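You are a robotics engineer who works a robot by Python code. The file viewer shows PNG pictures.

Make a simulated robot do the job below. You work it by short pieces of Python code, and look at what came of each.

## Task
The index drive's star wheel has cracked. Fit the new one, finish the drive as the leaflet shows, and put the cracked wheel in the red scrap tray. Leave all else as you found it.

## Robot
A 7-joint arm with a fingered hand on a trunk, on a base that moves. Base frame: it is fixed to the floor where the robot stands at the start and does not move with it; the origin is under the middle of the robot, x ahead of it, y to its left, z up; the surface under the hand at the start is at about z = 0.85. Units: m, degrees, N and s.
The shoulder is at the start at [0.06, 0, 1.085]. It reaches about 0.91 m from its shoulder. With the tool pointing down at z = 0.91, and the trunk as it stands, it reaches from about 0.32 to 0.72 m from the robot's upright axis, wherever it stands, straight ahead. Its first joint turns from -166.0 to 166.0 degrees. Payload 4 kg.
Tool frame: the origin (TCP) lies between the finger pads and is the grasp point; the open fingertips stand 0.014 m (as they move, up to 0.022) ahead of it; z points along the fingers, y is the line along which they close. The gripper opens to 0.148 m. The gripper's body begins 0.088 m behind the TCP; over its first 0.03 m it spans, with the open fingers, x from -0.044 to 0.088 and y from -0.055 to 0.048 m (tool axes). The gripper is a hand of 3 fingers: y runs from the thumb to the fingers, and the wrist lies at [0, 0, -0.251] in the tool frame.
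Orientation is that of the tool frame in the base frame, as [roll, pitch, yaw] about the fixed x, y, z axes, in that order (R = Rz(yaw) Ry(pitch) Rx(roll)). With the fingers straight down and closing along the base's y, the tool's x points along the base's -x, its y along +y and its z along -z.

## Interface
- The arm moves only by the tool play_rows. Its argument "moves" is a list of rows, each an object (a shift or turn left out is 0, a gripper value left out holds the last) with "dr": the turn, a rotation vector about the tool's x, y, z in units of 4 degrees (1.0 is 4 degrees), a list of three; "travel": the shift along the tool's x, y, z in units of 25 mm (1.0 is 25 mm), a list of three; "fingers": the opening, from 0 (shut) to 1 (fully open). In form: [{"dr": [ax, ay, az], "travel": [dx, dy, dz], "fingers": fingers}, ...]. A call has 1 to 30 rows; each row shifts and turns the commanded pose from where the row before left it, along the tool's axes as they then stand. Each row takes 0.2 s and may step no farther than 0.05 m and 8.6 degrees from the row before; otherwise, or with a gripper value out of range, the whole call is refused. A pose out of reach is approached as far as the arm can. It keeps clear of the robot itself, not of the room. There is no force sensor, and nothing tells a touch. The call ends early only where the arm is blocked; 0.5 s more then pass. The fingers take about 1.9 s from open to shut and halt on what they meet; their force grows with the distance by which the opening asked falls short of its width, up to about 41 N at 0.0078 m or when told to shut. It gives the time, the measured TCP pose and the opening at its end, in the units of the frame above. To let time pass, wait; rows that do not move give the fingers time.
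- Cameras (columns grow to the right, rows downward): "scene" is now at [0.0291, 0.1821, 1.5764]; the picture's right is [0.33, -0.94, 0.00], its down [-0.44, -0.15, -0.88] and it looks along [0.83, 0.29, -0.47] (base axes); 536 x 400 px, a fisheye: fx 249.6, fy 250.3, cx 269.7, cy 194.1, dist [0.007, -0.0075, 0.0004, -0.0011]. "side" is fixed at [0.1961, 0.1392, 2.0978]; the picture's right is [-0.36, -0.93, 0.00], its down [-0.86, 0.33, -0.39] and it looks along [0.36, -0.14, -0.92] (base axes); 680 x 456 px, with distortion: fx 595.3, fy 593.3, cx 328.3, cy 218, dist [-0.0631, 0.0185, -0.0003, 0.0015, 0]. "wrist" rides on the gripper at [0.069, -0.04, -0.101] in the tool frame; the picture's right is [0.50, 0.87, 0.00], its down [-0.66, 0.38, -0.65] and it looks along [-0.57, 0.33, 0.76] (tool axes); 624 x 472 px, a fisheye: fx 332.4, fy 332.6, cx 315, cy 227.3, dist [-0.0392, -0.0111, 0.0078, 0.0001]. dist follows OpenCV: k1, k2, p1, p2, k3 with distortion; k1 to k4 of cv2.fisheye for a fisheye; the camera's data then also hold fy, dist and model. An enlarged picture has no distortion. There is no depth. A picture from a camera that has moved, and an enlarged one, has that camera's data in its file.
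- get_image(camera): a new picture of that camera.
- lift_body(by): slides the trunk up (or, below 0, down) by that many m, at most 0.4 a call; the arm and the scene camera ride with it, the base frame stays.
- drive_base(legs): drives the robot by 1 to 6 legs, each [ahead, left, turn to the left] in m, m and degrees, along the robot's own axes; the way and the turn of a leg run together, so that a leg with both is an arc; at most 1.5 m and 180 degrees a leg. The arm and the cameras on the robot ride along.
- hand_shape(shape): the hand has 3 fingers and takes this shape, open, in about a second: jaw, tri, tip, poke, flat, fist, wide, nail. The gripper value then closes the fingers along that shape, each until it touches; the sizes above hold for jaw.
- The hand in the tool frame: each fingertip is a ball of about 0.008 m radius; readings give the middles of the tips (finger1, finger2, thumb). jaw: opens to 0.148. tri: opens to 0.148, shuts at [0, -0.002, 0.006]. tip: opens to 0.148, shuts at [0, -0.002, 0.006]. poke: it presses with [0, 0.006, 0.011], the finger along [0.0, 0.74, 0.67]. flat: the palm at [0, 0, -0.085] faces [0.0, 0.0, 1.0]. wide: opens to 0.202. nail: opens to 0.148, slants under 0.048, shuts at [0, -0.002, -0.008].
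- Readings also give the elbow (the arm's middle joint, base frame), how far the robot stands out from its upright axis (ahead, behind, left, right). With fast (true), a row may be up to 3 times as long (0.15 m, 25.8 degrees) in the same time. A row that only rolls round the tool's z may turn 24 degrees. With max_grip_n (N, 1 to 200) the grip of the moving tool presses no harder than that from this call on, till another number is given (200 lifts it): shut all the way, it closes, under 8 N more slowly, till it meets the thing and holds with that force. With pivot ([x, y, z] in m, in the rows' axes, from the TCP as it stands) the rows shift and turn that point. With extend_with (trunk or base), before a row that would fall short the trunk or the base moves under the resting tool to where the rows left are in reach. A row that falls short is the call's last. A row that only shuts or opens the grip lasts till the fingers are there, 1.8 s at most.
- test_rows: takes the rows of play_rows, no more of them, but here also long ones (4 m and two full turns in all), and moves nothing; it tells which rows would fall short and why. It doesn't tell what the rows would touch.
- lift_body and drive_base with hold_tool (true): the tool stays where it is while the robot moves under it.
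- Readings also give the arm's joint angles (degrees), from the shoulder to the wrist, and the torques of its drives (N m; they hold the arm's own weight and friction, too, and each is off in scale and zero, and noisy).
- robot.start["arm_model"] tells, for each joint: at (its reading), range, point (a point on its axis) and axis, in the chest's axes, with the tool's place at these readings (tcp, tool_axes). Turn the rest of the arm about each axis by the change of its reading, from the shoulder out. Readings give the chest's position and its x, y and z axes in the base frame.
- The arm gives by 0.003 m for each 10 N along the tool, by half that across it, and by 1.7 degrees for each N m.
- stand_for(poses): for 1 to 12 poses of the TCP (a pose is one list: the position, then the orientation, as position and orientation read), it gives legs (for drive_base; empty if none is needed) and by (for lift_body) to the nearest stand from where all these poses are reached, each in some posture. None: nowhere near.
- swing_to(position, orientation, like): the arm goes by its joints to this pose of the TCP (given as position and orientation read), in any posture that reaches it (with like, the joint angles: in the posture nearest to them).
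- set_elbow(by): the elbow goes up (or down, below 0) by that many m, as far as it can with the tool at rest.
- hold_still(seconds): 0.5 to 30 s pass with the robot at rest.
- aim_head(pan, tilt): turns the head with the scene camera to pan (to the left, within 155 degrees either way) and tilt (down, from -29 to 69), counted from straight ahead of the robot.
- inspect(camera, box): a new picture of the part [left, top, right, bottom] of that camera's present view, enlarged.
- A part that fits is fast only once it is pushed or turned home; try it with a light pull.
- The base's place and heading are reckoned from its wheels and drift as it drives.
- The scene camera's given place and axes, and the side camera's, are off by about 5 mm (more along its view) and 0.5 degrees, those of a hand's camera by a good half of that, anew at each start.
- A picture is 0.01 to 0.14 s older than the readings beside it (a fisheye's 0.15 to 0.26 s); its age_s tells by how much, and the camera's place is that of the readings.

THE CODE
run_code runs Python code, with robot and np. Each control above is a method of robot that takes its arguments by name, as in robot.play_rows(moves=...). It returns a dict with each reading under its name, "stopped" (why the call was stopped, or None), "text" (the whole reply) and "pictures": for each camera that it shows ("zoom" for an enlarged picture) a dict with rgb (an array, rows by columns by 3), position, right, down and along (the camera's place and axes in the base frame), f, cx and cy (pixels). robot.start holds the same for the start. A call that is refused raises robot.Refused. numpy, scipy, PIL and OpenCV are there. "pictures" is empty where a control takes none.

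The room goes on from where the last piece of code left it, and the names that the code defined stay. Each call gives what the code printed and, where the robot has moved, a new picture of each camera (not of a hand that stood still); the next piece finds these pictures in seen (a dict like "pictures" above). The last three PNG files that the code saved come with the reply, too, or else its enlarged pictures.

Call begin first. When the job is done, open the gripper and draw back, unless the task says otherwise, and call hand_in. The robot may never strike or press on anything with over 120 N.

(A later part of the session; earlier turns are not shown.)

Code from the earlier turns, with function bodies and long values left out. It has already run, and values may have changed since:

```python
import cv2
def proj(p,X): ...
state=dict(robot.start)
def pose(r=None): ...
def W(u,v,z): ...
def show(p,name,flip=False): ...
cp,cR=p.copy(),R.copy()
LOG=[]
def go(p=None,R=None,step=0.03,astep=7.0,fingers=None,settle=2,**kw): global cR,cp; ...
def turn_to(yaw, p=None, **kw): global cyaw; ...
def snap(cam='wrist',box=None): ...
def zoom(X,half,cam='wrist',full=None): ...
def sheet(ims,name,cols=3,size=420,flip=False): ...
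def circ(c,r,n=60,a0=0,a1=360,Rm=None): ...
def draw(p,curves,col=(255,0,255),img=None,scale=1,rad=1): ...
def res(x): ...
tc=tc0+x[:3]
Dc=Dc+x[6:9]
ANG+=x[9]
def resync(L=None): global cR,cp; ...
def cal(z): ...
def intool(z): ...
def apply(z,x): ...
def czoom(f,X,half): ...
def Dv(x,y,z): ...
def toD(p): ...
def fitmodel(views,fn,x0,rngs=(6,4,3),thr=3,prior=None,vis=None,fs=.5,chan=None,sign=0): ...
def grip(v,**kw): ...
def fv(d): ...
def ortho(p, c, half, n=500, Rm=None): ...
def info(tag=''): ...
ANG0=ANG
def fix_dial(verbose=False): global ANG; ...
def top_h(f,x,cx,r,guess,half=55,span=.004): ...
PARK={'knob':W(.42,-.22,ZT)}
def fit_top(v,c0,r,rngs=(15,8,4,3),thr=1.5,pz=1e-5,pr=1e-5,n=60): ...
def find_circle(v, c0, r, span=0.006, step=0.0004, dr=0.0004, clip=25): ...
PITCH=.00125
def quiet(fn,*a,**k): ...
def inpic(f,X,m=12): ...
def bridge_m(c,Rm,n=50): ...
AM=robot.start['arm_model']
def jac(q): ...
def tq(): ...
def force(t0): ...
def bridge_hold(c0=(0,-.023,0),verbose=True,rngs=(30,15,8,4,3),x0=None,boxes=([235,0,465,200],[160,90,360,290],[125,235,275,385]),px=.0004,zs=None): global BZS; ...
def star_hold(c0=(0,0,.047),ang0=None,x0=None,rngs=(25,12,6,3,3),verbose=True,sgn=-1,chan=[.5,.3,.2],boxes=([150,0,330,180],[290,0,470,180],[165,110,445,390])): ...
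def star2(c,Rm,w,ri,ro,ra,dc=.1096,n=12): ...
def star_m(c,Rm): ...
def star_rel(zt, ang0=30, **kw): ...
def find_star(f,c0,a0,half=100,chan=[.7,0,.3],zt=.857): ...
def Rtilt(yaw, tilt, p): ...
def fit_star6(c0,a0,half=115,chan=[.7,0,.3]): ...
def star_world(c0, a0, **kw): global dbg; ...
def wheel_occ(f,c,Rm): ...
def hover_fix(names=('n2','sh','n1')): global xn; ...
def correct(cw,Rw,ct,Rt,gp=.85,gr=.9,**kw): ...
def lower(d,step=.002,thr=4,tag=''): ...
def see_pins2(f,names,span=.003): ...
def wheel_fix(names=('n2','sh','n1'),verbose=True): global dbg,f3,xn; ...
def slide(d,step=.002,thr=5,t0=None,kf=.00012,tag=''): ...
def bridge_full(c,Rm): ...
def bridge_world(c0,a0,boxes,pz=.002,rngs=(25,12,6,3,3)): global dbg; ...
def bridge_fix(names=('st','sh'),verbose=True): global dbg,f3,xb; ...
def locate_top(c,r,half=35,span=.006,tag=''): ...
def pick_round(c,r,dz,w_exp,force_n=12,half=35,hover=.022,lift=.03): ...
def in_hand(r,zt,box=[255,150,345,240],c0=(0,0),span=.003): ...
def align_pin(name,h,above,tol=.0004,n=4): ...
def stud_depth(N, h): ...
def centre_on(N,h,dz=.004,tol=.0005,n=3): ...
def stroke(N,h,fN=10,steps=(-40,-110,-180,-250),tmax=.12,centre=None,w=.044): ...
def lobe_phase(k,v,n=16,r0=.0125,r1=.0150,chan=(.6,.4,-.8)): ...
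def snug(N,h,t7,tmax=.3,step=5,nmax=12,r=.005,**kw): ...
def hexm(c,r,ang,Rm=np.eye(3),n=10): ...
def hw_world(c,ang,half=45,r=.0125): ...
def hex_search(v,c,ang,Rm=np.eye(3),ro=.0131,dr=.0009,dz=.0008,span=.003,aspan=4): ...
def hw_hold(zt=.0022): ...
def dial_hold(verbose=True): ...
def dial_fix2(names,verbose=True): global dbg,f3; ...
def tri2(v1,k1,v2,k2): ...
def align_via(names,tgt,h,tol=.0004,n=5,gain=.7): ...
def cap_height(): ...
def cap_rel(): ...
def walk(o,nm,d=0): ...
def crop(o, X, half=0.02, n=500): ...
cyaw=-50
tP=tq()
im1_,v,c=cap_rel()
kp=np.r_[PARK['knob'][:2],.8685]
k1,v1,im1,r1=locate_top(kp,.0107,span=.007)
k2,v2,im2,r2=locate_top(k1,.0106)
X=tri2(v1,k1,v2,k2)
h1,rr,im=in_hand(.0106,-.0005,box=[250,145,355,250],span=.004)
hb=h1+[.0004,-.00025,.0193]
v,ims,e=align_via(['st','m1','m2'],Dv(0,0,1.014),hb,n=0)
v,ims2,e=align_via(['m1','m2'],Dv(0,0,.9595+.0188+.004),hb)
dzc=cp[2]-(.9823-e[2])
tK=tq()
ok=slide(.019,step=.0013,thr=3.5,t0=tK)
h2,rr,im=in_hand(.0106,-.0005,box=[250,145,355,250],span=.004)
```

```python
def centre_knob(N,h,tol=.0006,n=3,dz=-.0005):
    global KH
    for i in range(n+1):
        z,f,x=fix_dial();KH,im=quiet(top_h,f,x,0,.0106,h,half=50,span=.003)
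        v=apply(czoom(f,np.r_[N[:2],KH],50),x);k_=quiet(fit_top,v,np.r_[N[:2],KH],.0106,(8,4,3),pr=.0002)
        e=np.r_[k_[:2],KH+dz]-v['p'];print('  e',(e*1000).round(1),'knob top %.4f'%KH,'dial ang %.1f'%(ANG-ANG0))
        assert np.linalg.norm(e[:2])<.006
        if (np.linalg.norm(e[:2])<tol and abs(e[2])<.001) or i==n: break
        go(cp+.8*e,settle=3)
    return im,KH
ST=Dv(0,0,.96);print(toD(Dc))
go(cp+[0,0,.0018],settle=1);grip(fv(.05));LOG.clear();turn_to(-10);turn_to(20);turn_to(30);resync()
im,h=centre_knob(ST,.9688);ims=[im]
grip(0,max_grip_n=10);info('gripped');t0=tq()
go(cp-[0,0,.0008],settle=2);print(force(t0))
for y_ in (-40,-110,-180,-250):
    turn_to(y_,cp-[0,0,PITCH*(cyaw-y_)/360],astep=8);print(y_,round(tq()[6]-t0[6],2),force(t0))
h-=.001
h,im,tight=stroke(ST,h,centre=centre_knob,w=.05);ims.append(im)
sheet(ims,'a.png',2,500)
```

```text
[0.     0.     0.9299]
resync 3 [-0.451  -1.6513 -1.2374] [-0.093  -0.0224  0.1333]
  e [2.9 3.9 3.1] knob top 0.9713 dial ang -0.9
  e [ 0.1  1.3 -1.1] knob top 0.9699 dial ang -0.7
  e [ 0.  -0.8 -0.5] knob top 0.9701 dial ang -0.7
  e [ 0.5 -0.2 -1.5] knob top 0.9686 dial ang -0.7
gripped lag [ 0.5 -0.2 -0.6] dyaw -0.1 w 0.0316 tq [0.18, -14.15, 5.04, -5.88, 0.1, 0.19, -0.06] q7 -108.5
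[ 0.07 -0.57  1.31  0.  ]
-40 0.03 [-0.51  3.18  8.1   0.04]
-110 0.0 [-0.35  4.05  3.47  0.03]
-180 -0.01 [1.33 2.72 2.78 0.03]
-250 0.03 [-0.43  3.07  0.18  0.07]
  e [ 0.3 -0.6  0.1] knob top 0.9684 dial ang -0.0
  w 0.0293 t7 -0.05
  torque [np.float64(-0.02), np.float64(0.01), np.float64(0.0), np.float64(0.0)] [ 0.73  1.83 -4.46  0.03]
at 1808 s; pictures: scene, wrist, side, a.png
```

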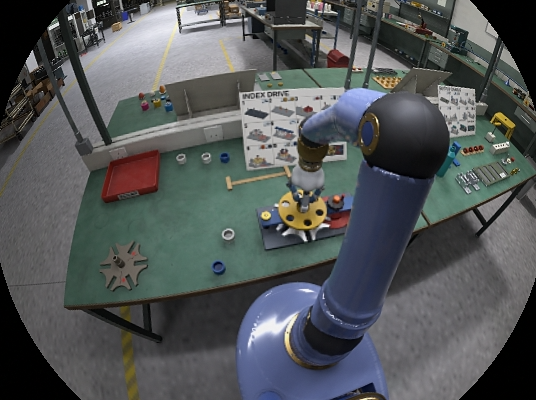

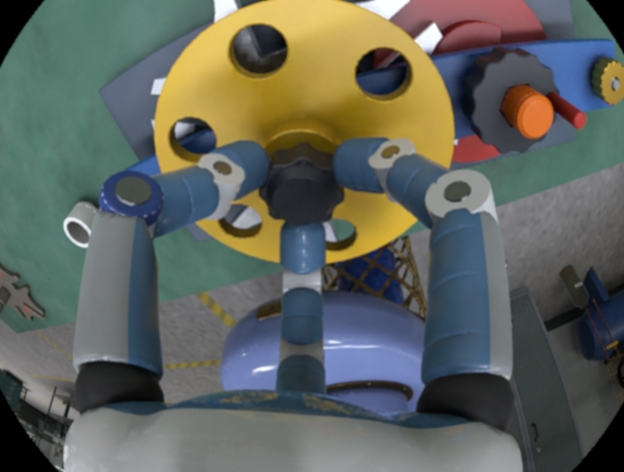

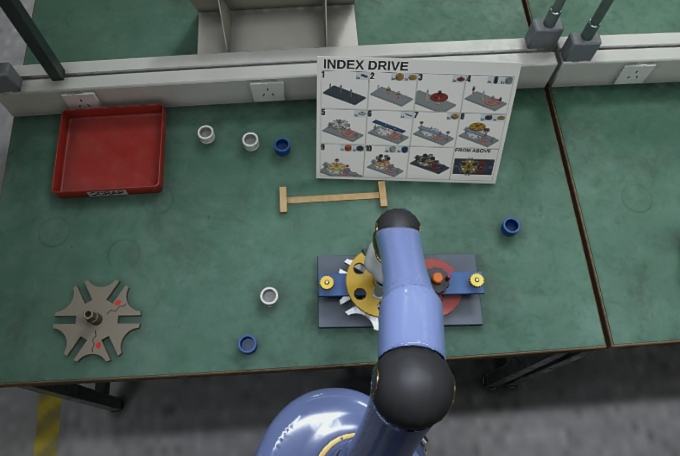

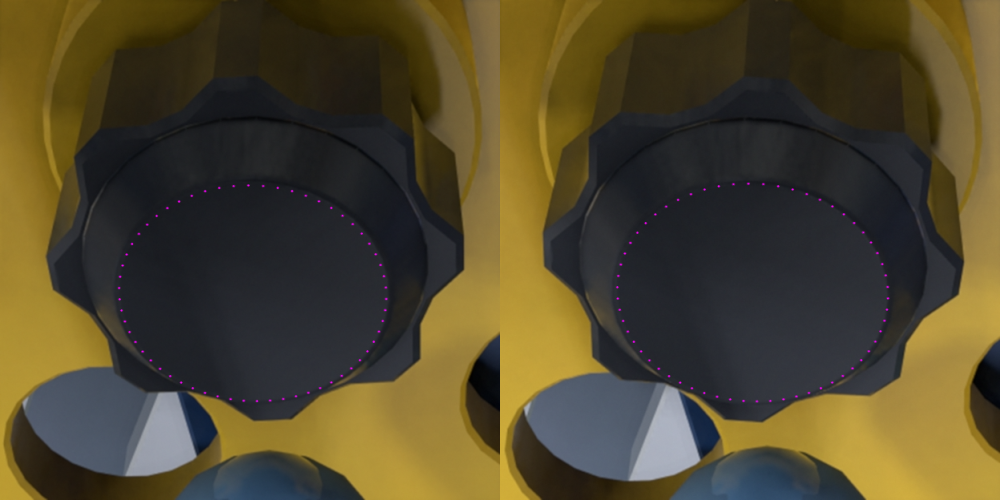

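```python
ims=[]
for i in range(5):
    h,im,tight=stroke(ST,max(h,.9645),centre=centre_knob,w=.05,steps=(-40,-110,-180,-250) if i<2 else list(range(10,-251,-20)),tmax=.115);ims.append(im)
    if tight: break
print(i,h,tight);info();sheet(ims,'a.png',3,420)
```

```text
e [ 0.9 -2.  -0. ] knob top 0.9688 dial ang -0.0
  e [0.7 0.7 0.7] knob top 0.9693 dial ang -0.8
  e [-0.1 -0.4 -1.1] knob top 0.9683 dial ang -0.8
  w 0.03 t7 -0.03
  torque [np.float64(-0.02), np.float64(-0.03), np.float64(-0.03), np.float64(-0.04)] [-3.89 -0.52 -9.95  0.02]
  e [-1.1 -0.1 -2.3] knob top 0.9670 dial ang 0.1
  e [0.2 0.4 0.2] knob top 0.9670 dial ang -0.6
  w 0.0291 t7 -0.07
  torque [np.float64(-0.01), np.float64(0.01), np.float64(0.0), np.float64(0.04)] [-0.8   2.15 -3.77  0.08]
  e [ 0.1  0.4 -2.2] knob top 0.9660 dial ang -0.1
  e [ 0.3 -0.5 -0.2] knob top 0.9651 dial ang -0.7
  w 0.0303 t7 -0.05
  torque [np.float64(-0.02), np.float64(0.01), np.float64(-0.01), np.float64(-0.01), np.float64(0.0), np.float64(-0.02), np.float64(0.01), np.float64(-0.02), np.float64(-0.02), np.float64(0.0), np.float64(-0.01), np.float64(-0.03), np.float64(0.02), np.float64(0.02)] [ 0.36 -2.2  -9.71  0.07]
  e [ 0.4 -0.6 -1.5] knob top 0.9647 dial ang -0.7
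  e [ 1.3  0.7 -0.2] knob top 0.9638 dial ang -0.6
  e [-1.  -0.7  0.5] knob top 0.9652 dial ang -0.6
  w 0.0298 t7 -0.1
  torque [np.float64(0.05), np.float64(0.17)] at -10
3 0.9643611111111111 True
 lag [-0.  -0.2  4.2] dyaw 0.5 w 0.0291 tq [-0.43, -12.23, 4.37, -4.39, 0.73, 0.37, 0.07] q7 -77.7
at 1895 s; pictures: scene, wrist, side, a.png
```

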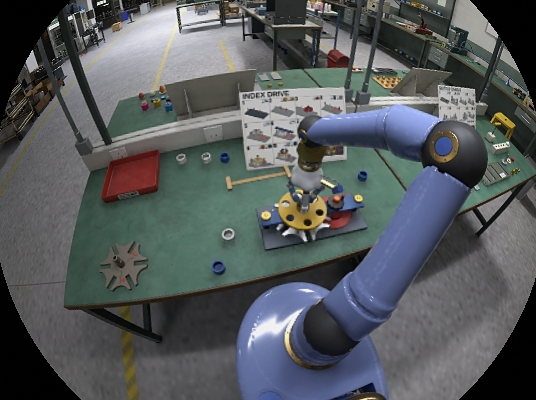

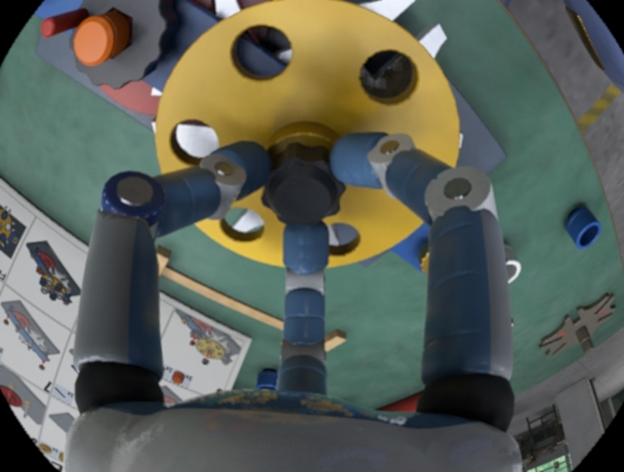

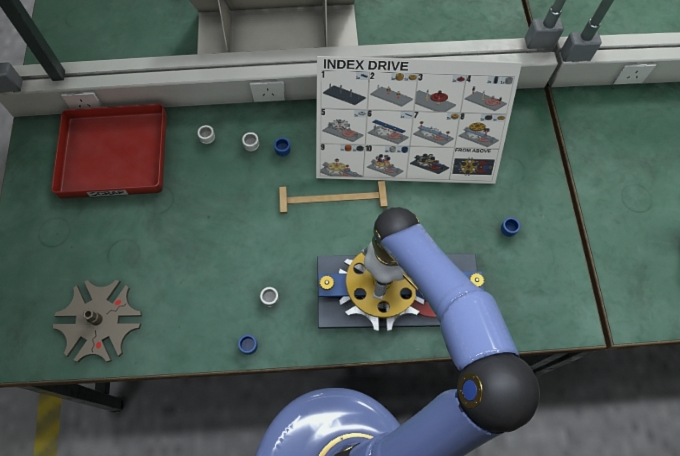

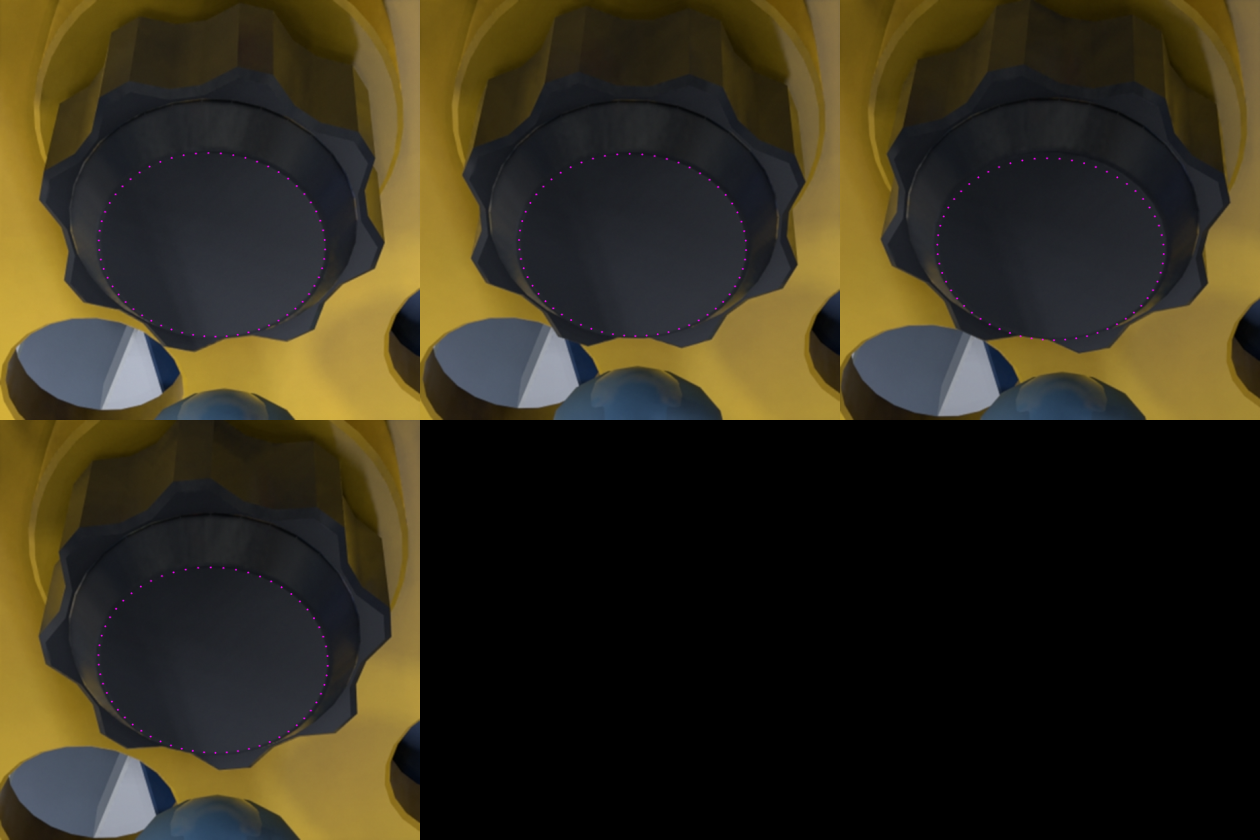

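```python
turn_to(cyaw+4);grip(fv(.05));LOG.clear();turn_to(-20);turn_to(-30);turn_to(-40);resync()
im,h=centre_knob(ST,.9645,tol=.0007,dz=0)
grip(0,max_grip_n=22);print(tq()[6])
ims=[]
for i in range(16):
    f=cal(snap());v=czoom(f,np.r_[ST[:2],.9645],55);k_=quiet(fit_top,v,np.r_[ST[:2],.9645],.0106,(25,12,6,3),pr=.0002)
    ph=lobe_phase(k_[:3]-[0,0,.004],v,n=8,r0=.0145,r1=.0165,chan=(-.6,-.4,.8));dt=tq()[6]+.065;ims.append(v)
    print('yaw',cyaw,'phase %.1f'%ph,'T %.2f'%dt,'w',state['grip_width'])
    if dt>.285: break
    turn_to(cyaw-5)
sheet(ims[-9:],'a.png',3,400)
```

```text
resync 3 [0.3604 0.8718 4.9928] [-0.1491 -0.1804  0.0999]
  e [-1.1  0.1  0.4] knob top 0.9644 dial ang -0.7
  e [-0.2 -1.   0.1] knob top 0.9645 dial ang -0.6
  e [-0.7  0.5  0.3] knob top 0.9645 dial ang -0.7
  e [ 0.4 -0.9  0.5] knob top 0.9644 dial ang -0.7
-0.06
yaw -40 phase -14.6 T 0.01 w 0.0284
yaw -45 phase -15.5 T 0.09 w 0.0293
yaw -50 phase -17.4 T 0.18 w 0.0294
yaw -55 phase -22.2 T 0.20 w 0.0294
yaw -60 phase 17.5 T 0.24 w 0.0294
yaw -65 phase 16.0 T 0.35 w 0.0293
at 1908 s; pictures: scene, wrist, side, a.png
```

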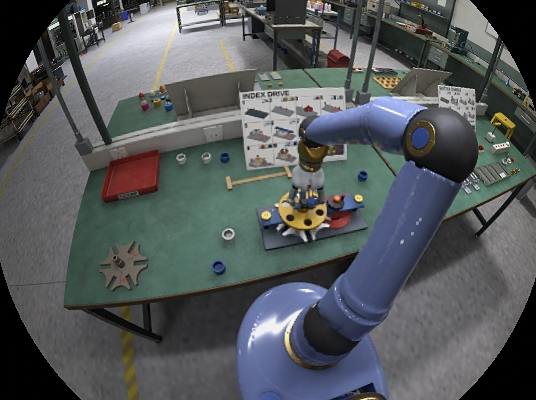

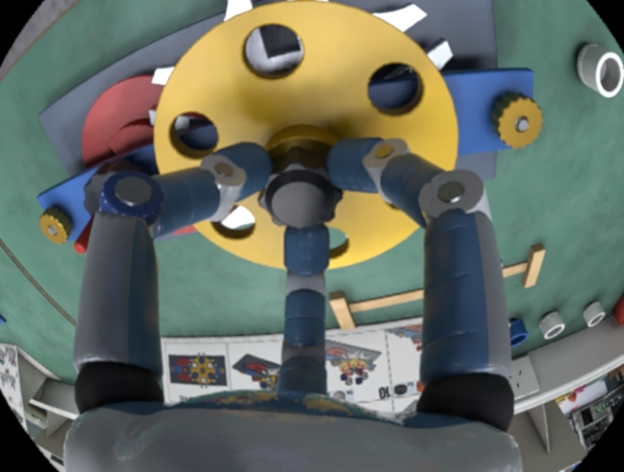

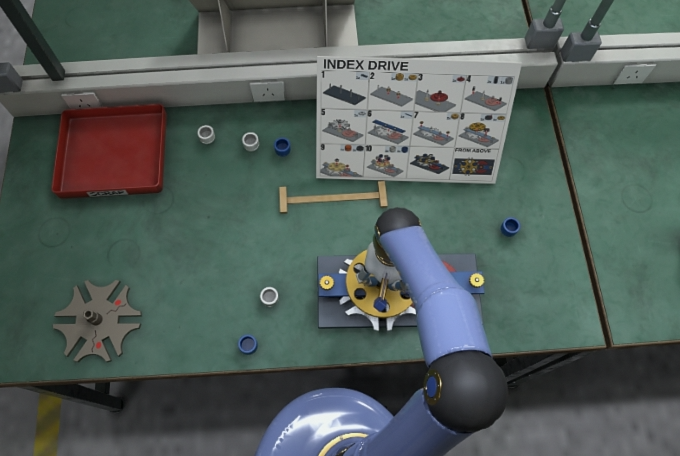

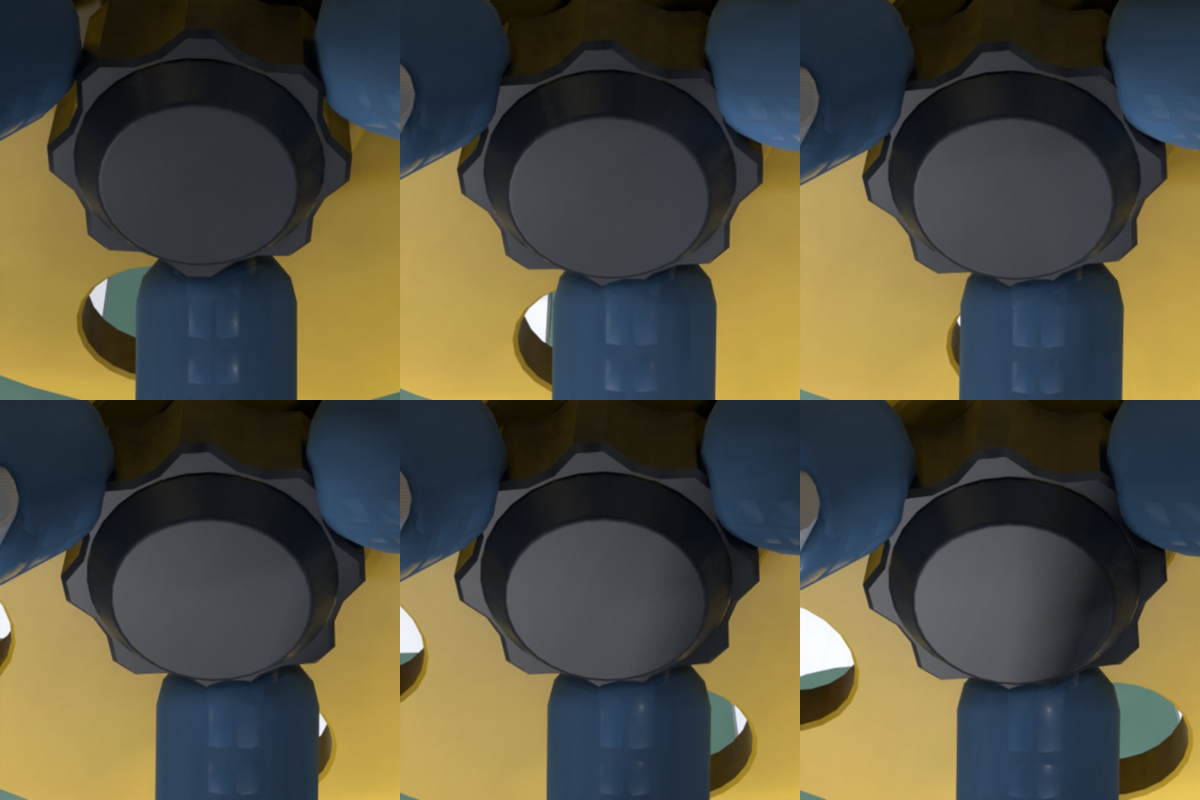

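```python
turn_to(cyaw+8);grip(fv(.052));go(cp+[0,0,.03],step=.008);LOG.clear()
go(cp+[0,0,.04]);go(cp+[0,0,.005]);go(cp+[0,0,.005]);resync()
turn_to(-50,W(.56,-.06,1.06));info()
f=cal(snap());show(f,'c.png')
a=snap('side',[365,145,410,185]);b=snap('side',[405,145,452,185]);c=snap('side',[448,147,498,187])
d=zoom(W(.79,-.17,.89),40,'wrist')
sheet([a,b,c,d['rgb'][::-1,::-1]],'a.png',2,650)
```

```text
resync 3 [ 0.0947 -1.1172  0.5315] [0.1033 0.1468 0.1001]
 lag [-1.7 -0.6 -0.1] dyaw 0.0 w 0.0525 tq [0.3, -19.6, 3.75, -6.81, 0.03, -0.07, -0.07] q7 -60.3
at 1916 s; pictures: scene, wrist, side, c.png, a.png
```

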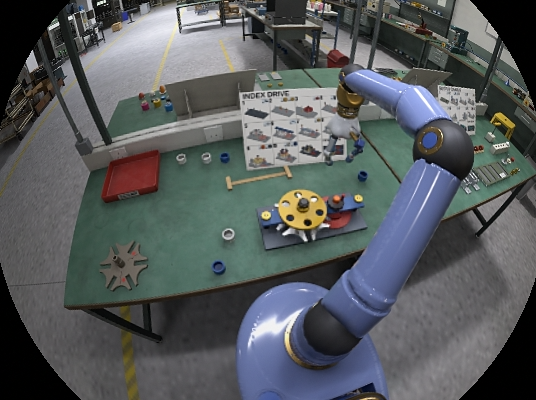

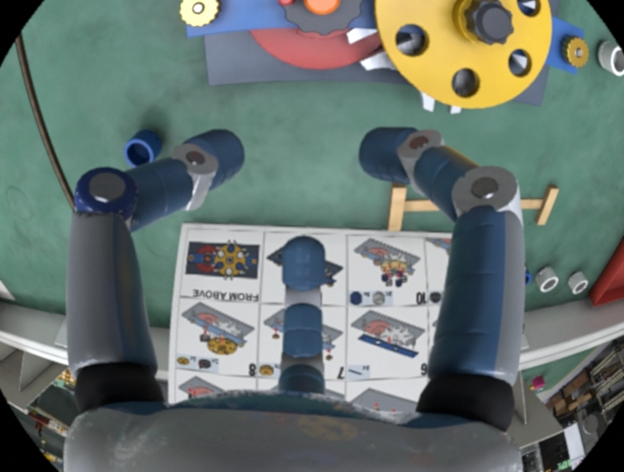

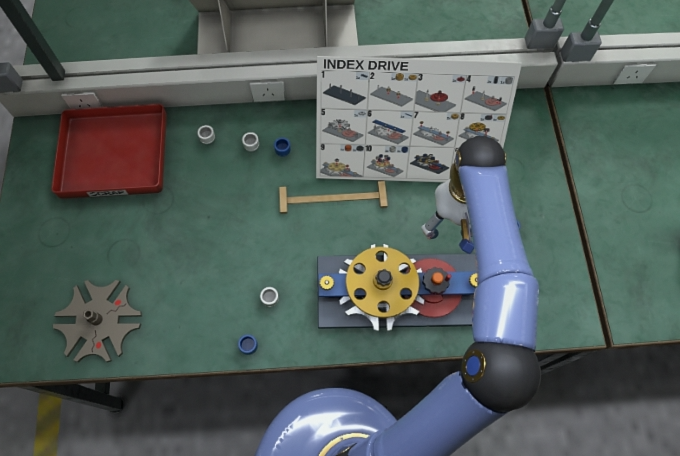

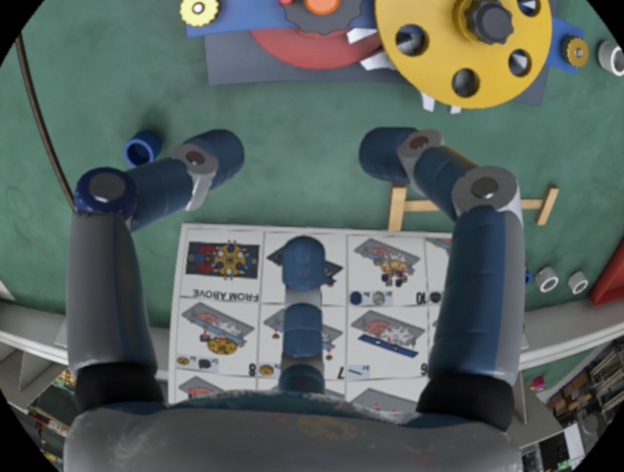

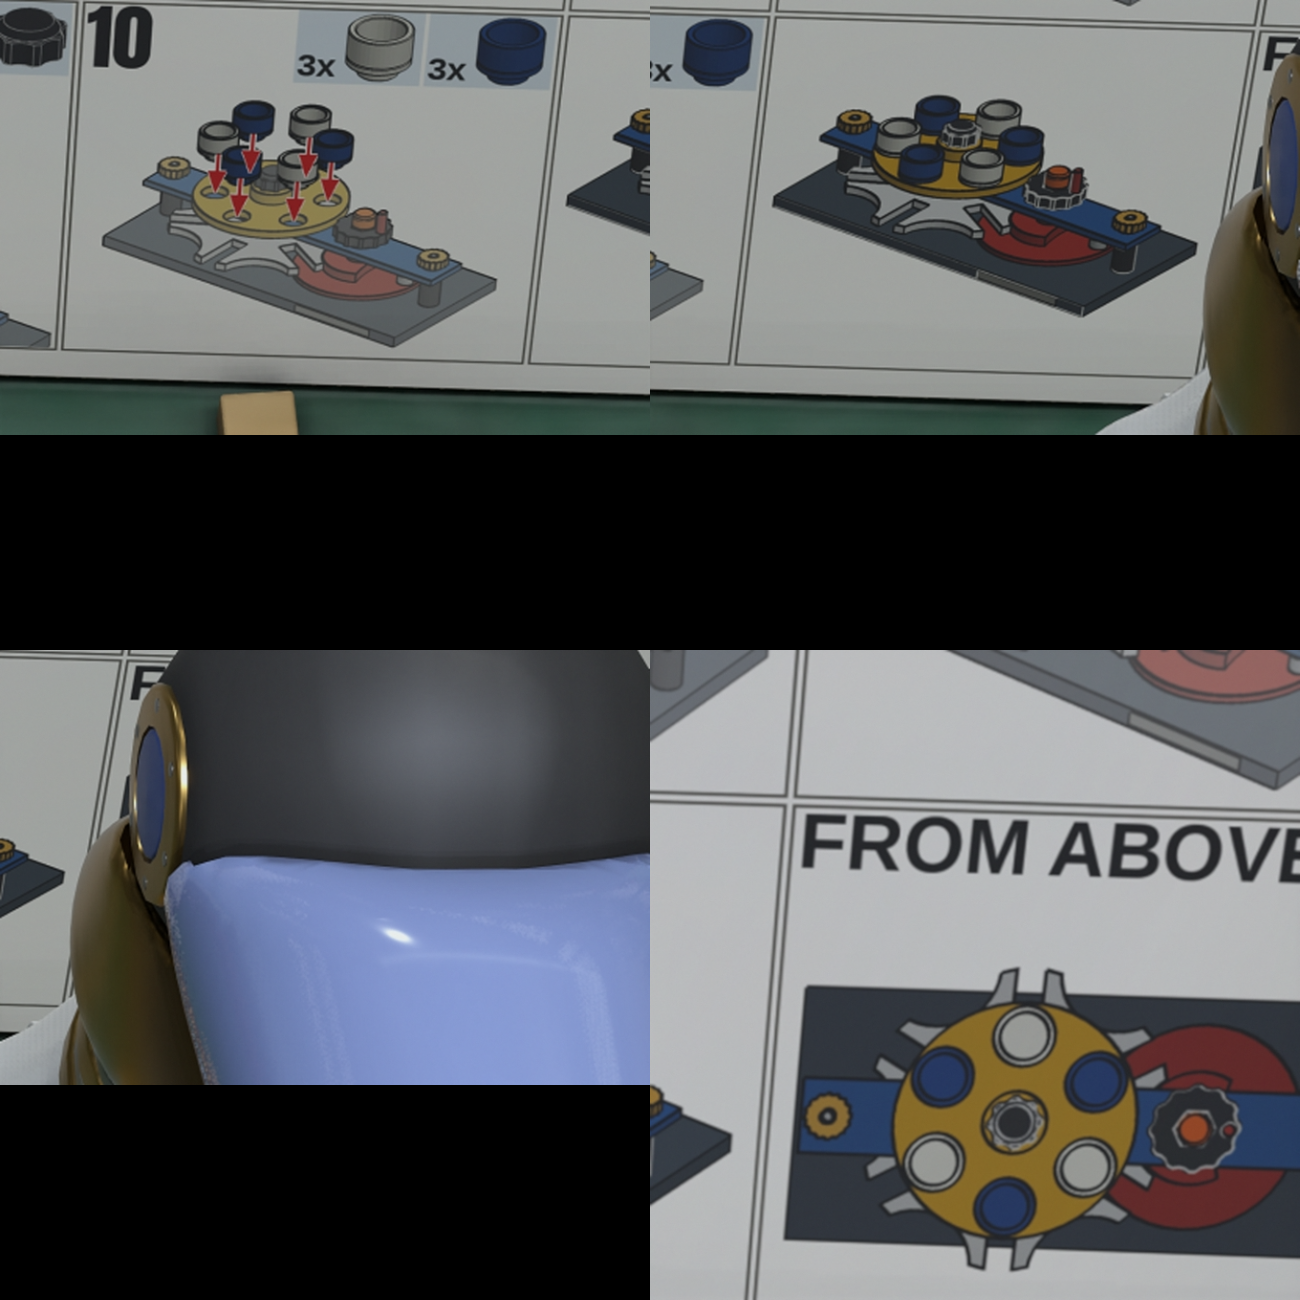

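```python
c_=W(.487,.296,.878)
turn_to(-50,np.r_[c_[:2],1.04],settle=0);grip(fv(.054));go(np.r_[c_[:2],.96]);info()
f=cal(snap());va=czoom(f,c_,40)
turn_to(-200);f=cal(snap());vb=czoom(f,c_,40);turn_to(-50)
sc=zoom(W(.897,.436,.865),14,'scene')
sheet([va,vb,ortho(va,c_,.03,500),ortho(vb,c_,.03,500),sc,zoom(W(.39,.341,.865),14,'scene')],'a.png',3,450)
```

```text
lag [-1.6  1.3 -1.2] dyaw -0.2 w 0.0546 tq [0.27, -15.01, 3.2, -6.12, 0.08, -0.02, -0.06] q7 -8.8
at 1931 s; pictures: scene, wrist, side, a.png
```

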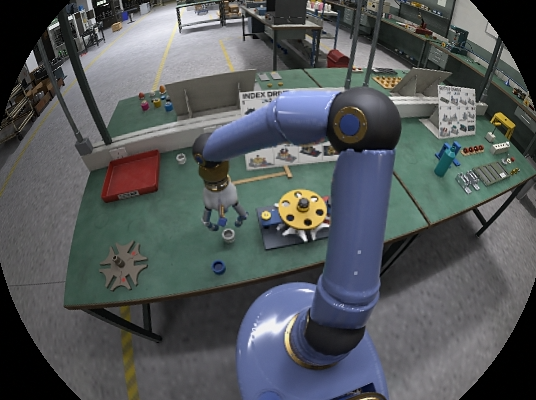

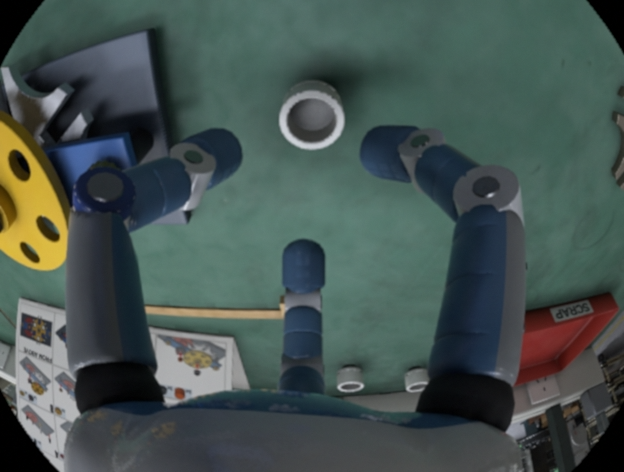

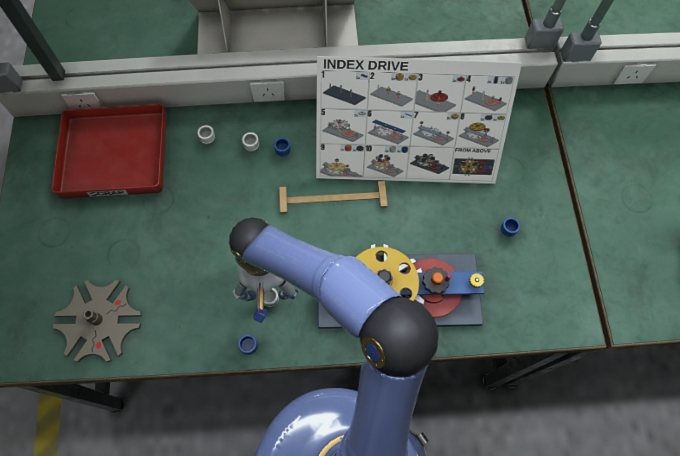

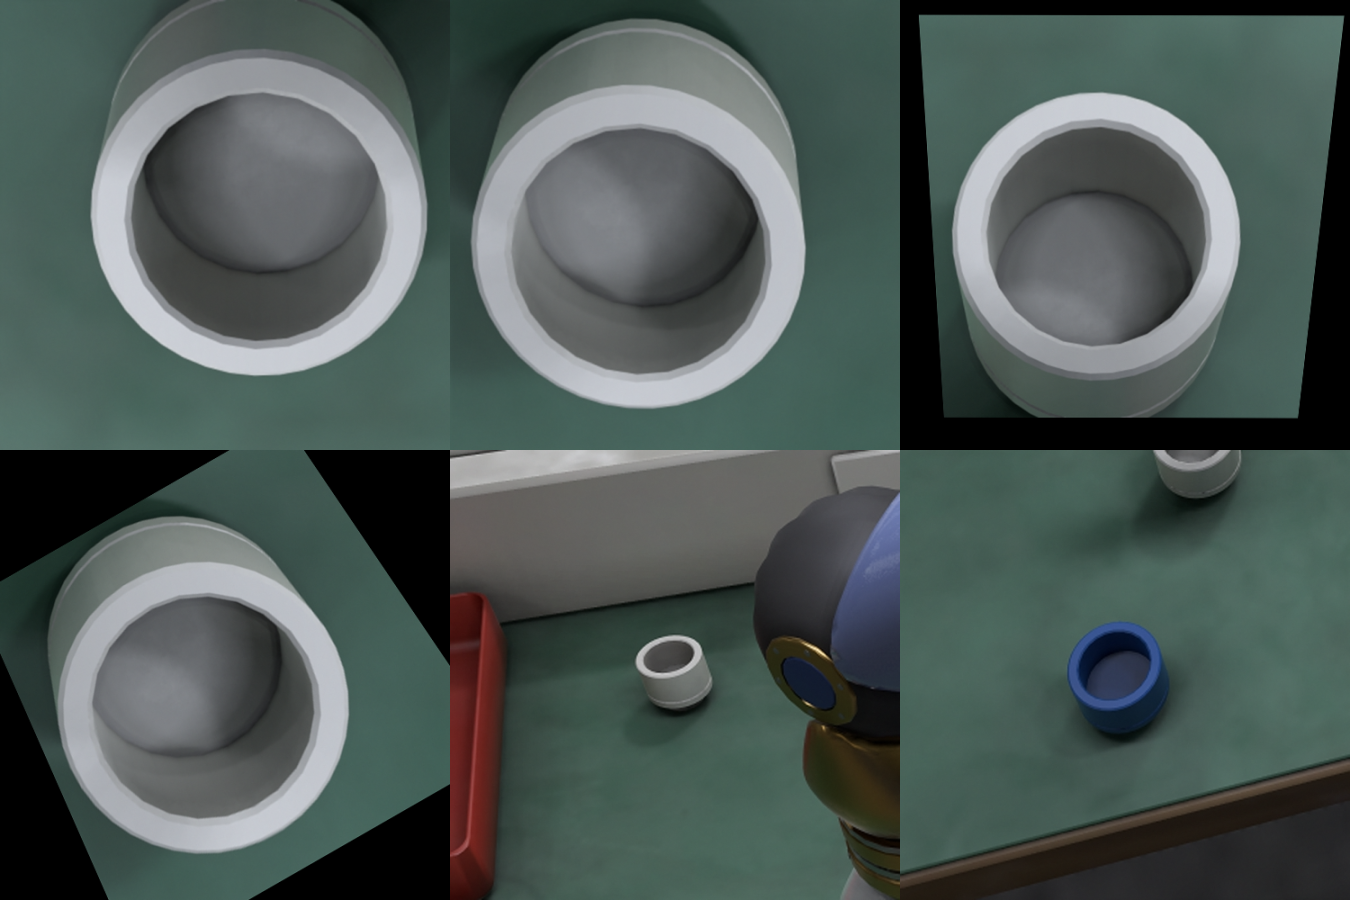

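```python
ka=find_circle(va,c_,.019,.008,.0004,.0006);kb=find_circle(vb,c_,.019,.008,.0004,.0006);X=tri2(va,ka,vb,kb);print(ka,kb,X)
def cup_m(c,ro=.019,ri=.0137,ch=.0008,Rm=np.eye(3)):
    c=np.array(c);z=Rm[:,2]
    return [circ(c-ch*z,ro,48,Rm=Rm),circ(c,ro-ch,48,Rm=Rm),circ(c,ri+ch,48,Rm=Rm),circ(c-ch*z,ri,48,Rm=Rm)]
x=fitmodel([va,vb],lambda x:cup_m(x[:3],x[3],x[4]),list(X)+[.0188,.0135],(6,4,3),thr=2,prior=[.01,.01,.01,.002,.002]);CUP=x.copy()
ims=[draw(v,cup_m(x[:3],x[3],x[4])+[circ(x[:3]-[0,0,.02],x[4],30),circ(x[:3]-[0,0,.0235],x[3],30)],rad=1.3) for v in (va,vb)]
sheet(ims,'a.png',2,624)
```

```text
[0.5526 0.1409 0.878 ] [0.5502 0.1413 0.878 ] [0.5515 0.1414 0.881 ]
fit n 182 med 0.89 inl 0.54 [0.5517 0.1415 0.8818 0.0188 0.0135]
at 1931 s; pictures: a.png
```

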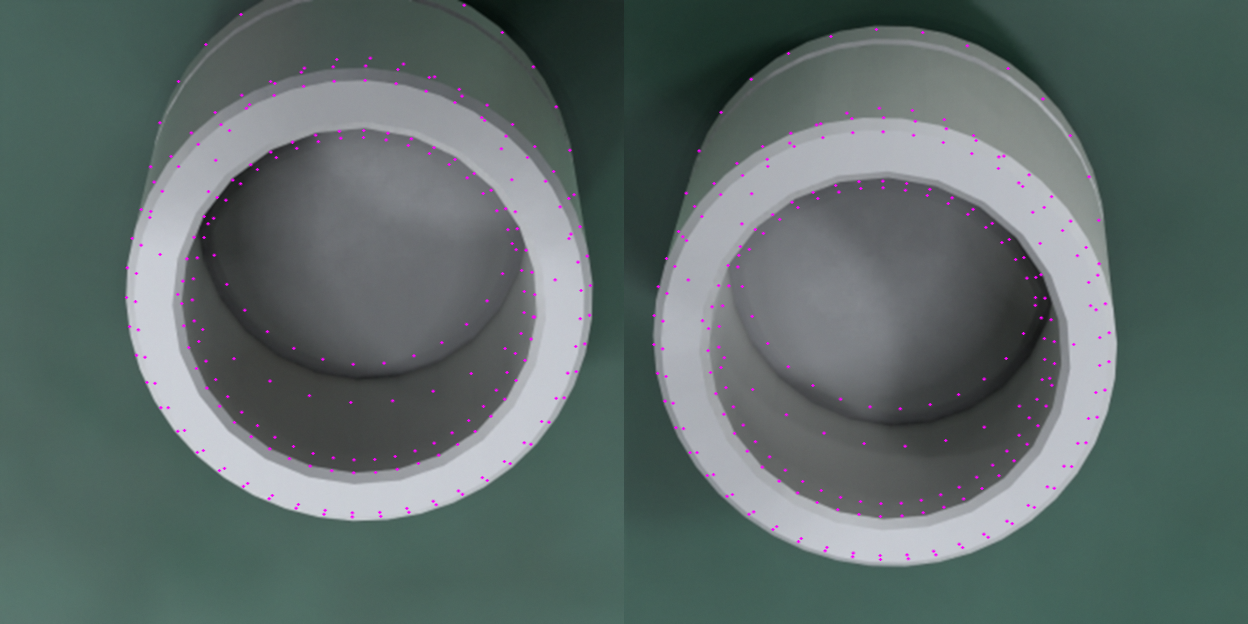

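```python
x=fitmodel([va,vb],lambda x:cup_m(x[:3],x[3],x[4],.0007),list(X)+[.019,.0144],(5,4,3),thr=1.2,prior=[.01,.01,.01,.002,.002]);CUP=x.copy()
ims=[draw(v,cup_m(x[:3],x[3],x[4],.0007)+[circ(x[:3]-[0,0,.02],x[4],30),circ(x[:3]-[0,0,.0235],x[3],30)],rad=1.3) for v in (va,vb)]
sheet(ims,'a.png',2,624)
print(robot.start['arm_model'] if False else '',state['chest position'],[ (j['range']) for j in AM['joints']] if isinstance(AM,dict) and 'joints' in AM else type(AM))
print({k:v for k,v in state.items() if k not in('text','pictures')})
```

```text
fit n 248 med 0.49 inl 0.83 [0.5515 0.1411 0.8819 0.0191 0.0145]
 [0.0992, 0.1224, 1.084] <class 'dict'>
{'stopped': None, 'time': 1930.8, 'position': [0.553, 0.1375, 0.96], 'orientation': [-179.8, -0.1, 130.3], 'grip_width': 0.0546, 'shape': 'tri', 'fingertips': [[0.0302, 0.0176, 0.0065], [-0.0303, 0.0177, 0.0064], [-0.0013, -0.0349, 0.006]], 'joint angles': [25.2, 27.8, 58.6, 114.2, -29.2, 54.5, -9.5], 'joint torques': [0.1, -15.37, 3.31, -6.82, 0.08, 0.14, -0.03], 'elbow': [0.3028, 0.0098, 1.3751], "joints allow a turn about the tool's z of": [200.0, -190.0], 'trunk travel left (down, up)': [-0.52, 0.07], 'robot x, y, heading': [0.0945, 0.1199, -17.7], 'stands out': [0.502, 0.35, 0.321, 0.314], 'chest position': [0.0992, 0.1224, 1.084], 'chest axes': [[0.9534, -0.3017, 0.0], [0.3017, 0.9534, -0.0001], [0.0, 0.0001, 1.0]], 'head pan, tilt': [-15.0, 50.0]}
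at 1931 s; pictures: a.png
```

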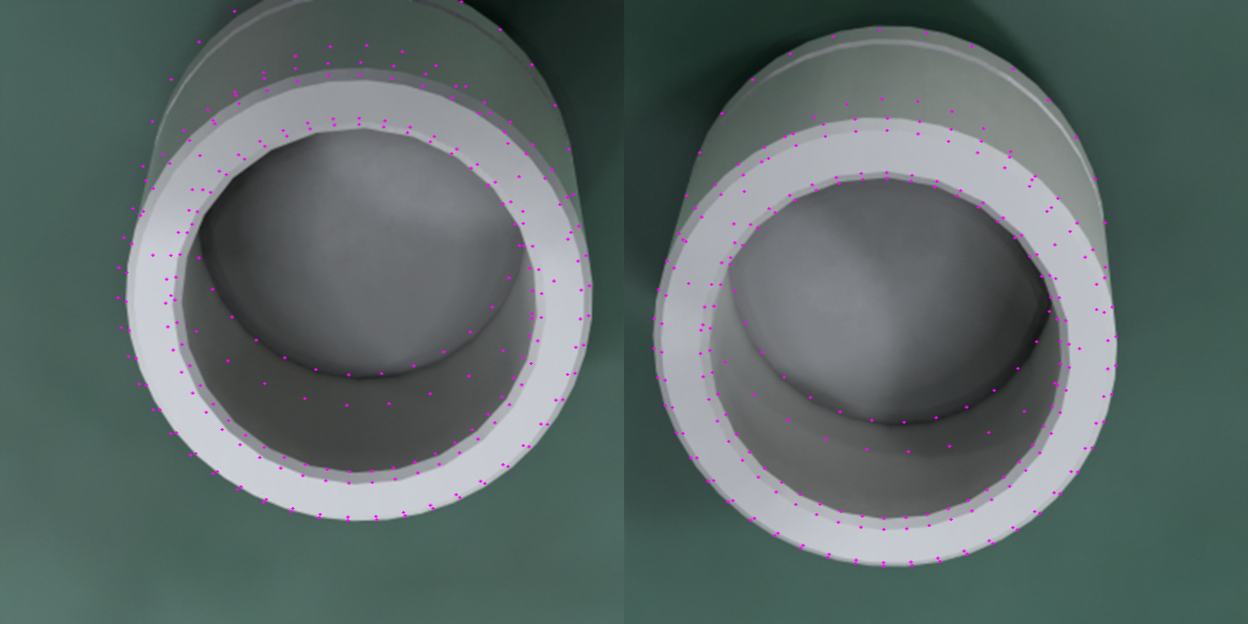

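```python
grip(fv(.040))
f=intool(snap());ims=[]
def side_view(ang,off,n=600):
    d=np.array([np.cos(np.radians(ang)),np.sin(np.radians(ang)),0]);l=np.array([-d[1],d[0],0]);l*=np.sign(l@tc)
    rr,zz=np.meshgrid(np.linspace(0,.1,n),np.linspace(-.07,.03,n));P=rr.reshape(-1,1)*d+zz.reshape(-1,1)*[0,0,1.]+off*l
    return P
for ang,box in ((30,[320,100,540,320]),(270,[70,100,290,320])):
    z=intool(snap('wrist',box));uv=proj(z,side_view(ang,.0095)).reshape(600,600,2).astype(np.float32)
    o=cv2.remap(z['rgb'],uv[...,0],uv[...,1],cv2.INTER_CUBIC)
    for g in range(0,601,60): cv2.line(o,(g,0),(g,600),(255,255,0),1);cv2.line(o,(0,g),(600,g),(255,255,0) if g!=420 else (255,0,0),1)
    ims.append(o)
print(state['fingertips'])
p_=pose()[0];sc=zoom(p_+[0,0,.02],25,'scene')
sheet(ims+[sc],'a.png',2,600)
```

```text
[[0.0158, 0.0081, 0.0022], [-0.0156, 0.0089, 0.0022], [0.0002, -0.0205, 0.003]]
at 1932 s; pictures: scene, wrist, side, a.png
```

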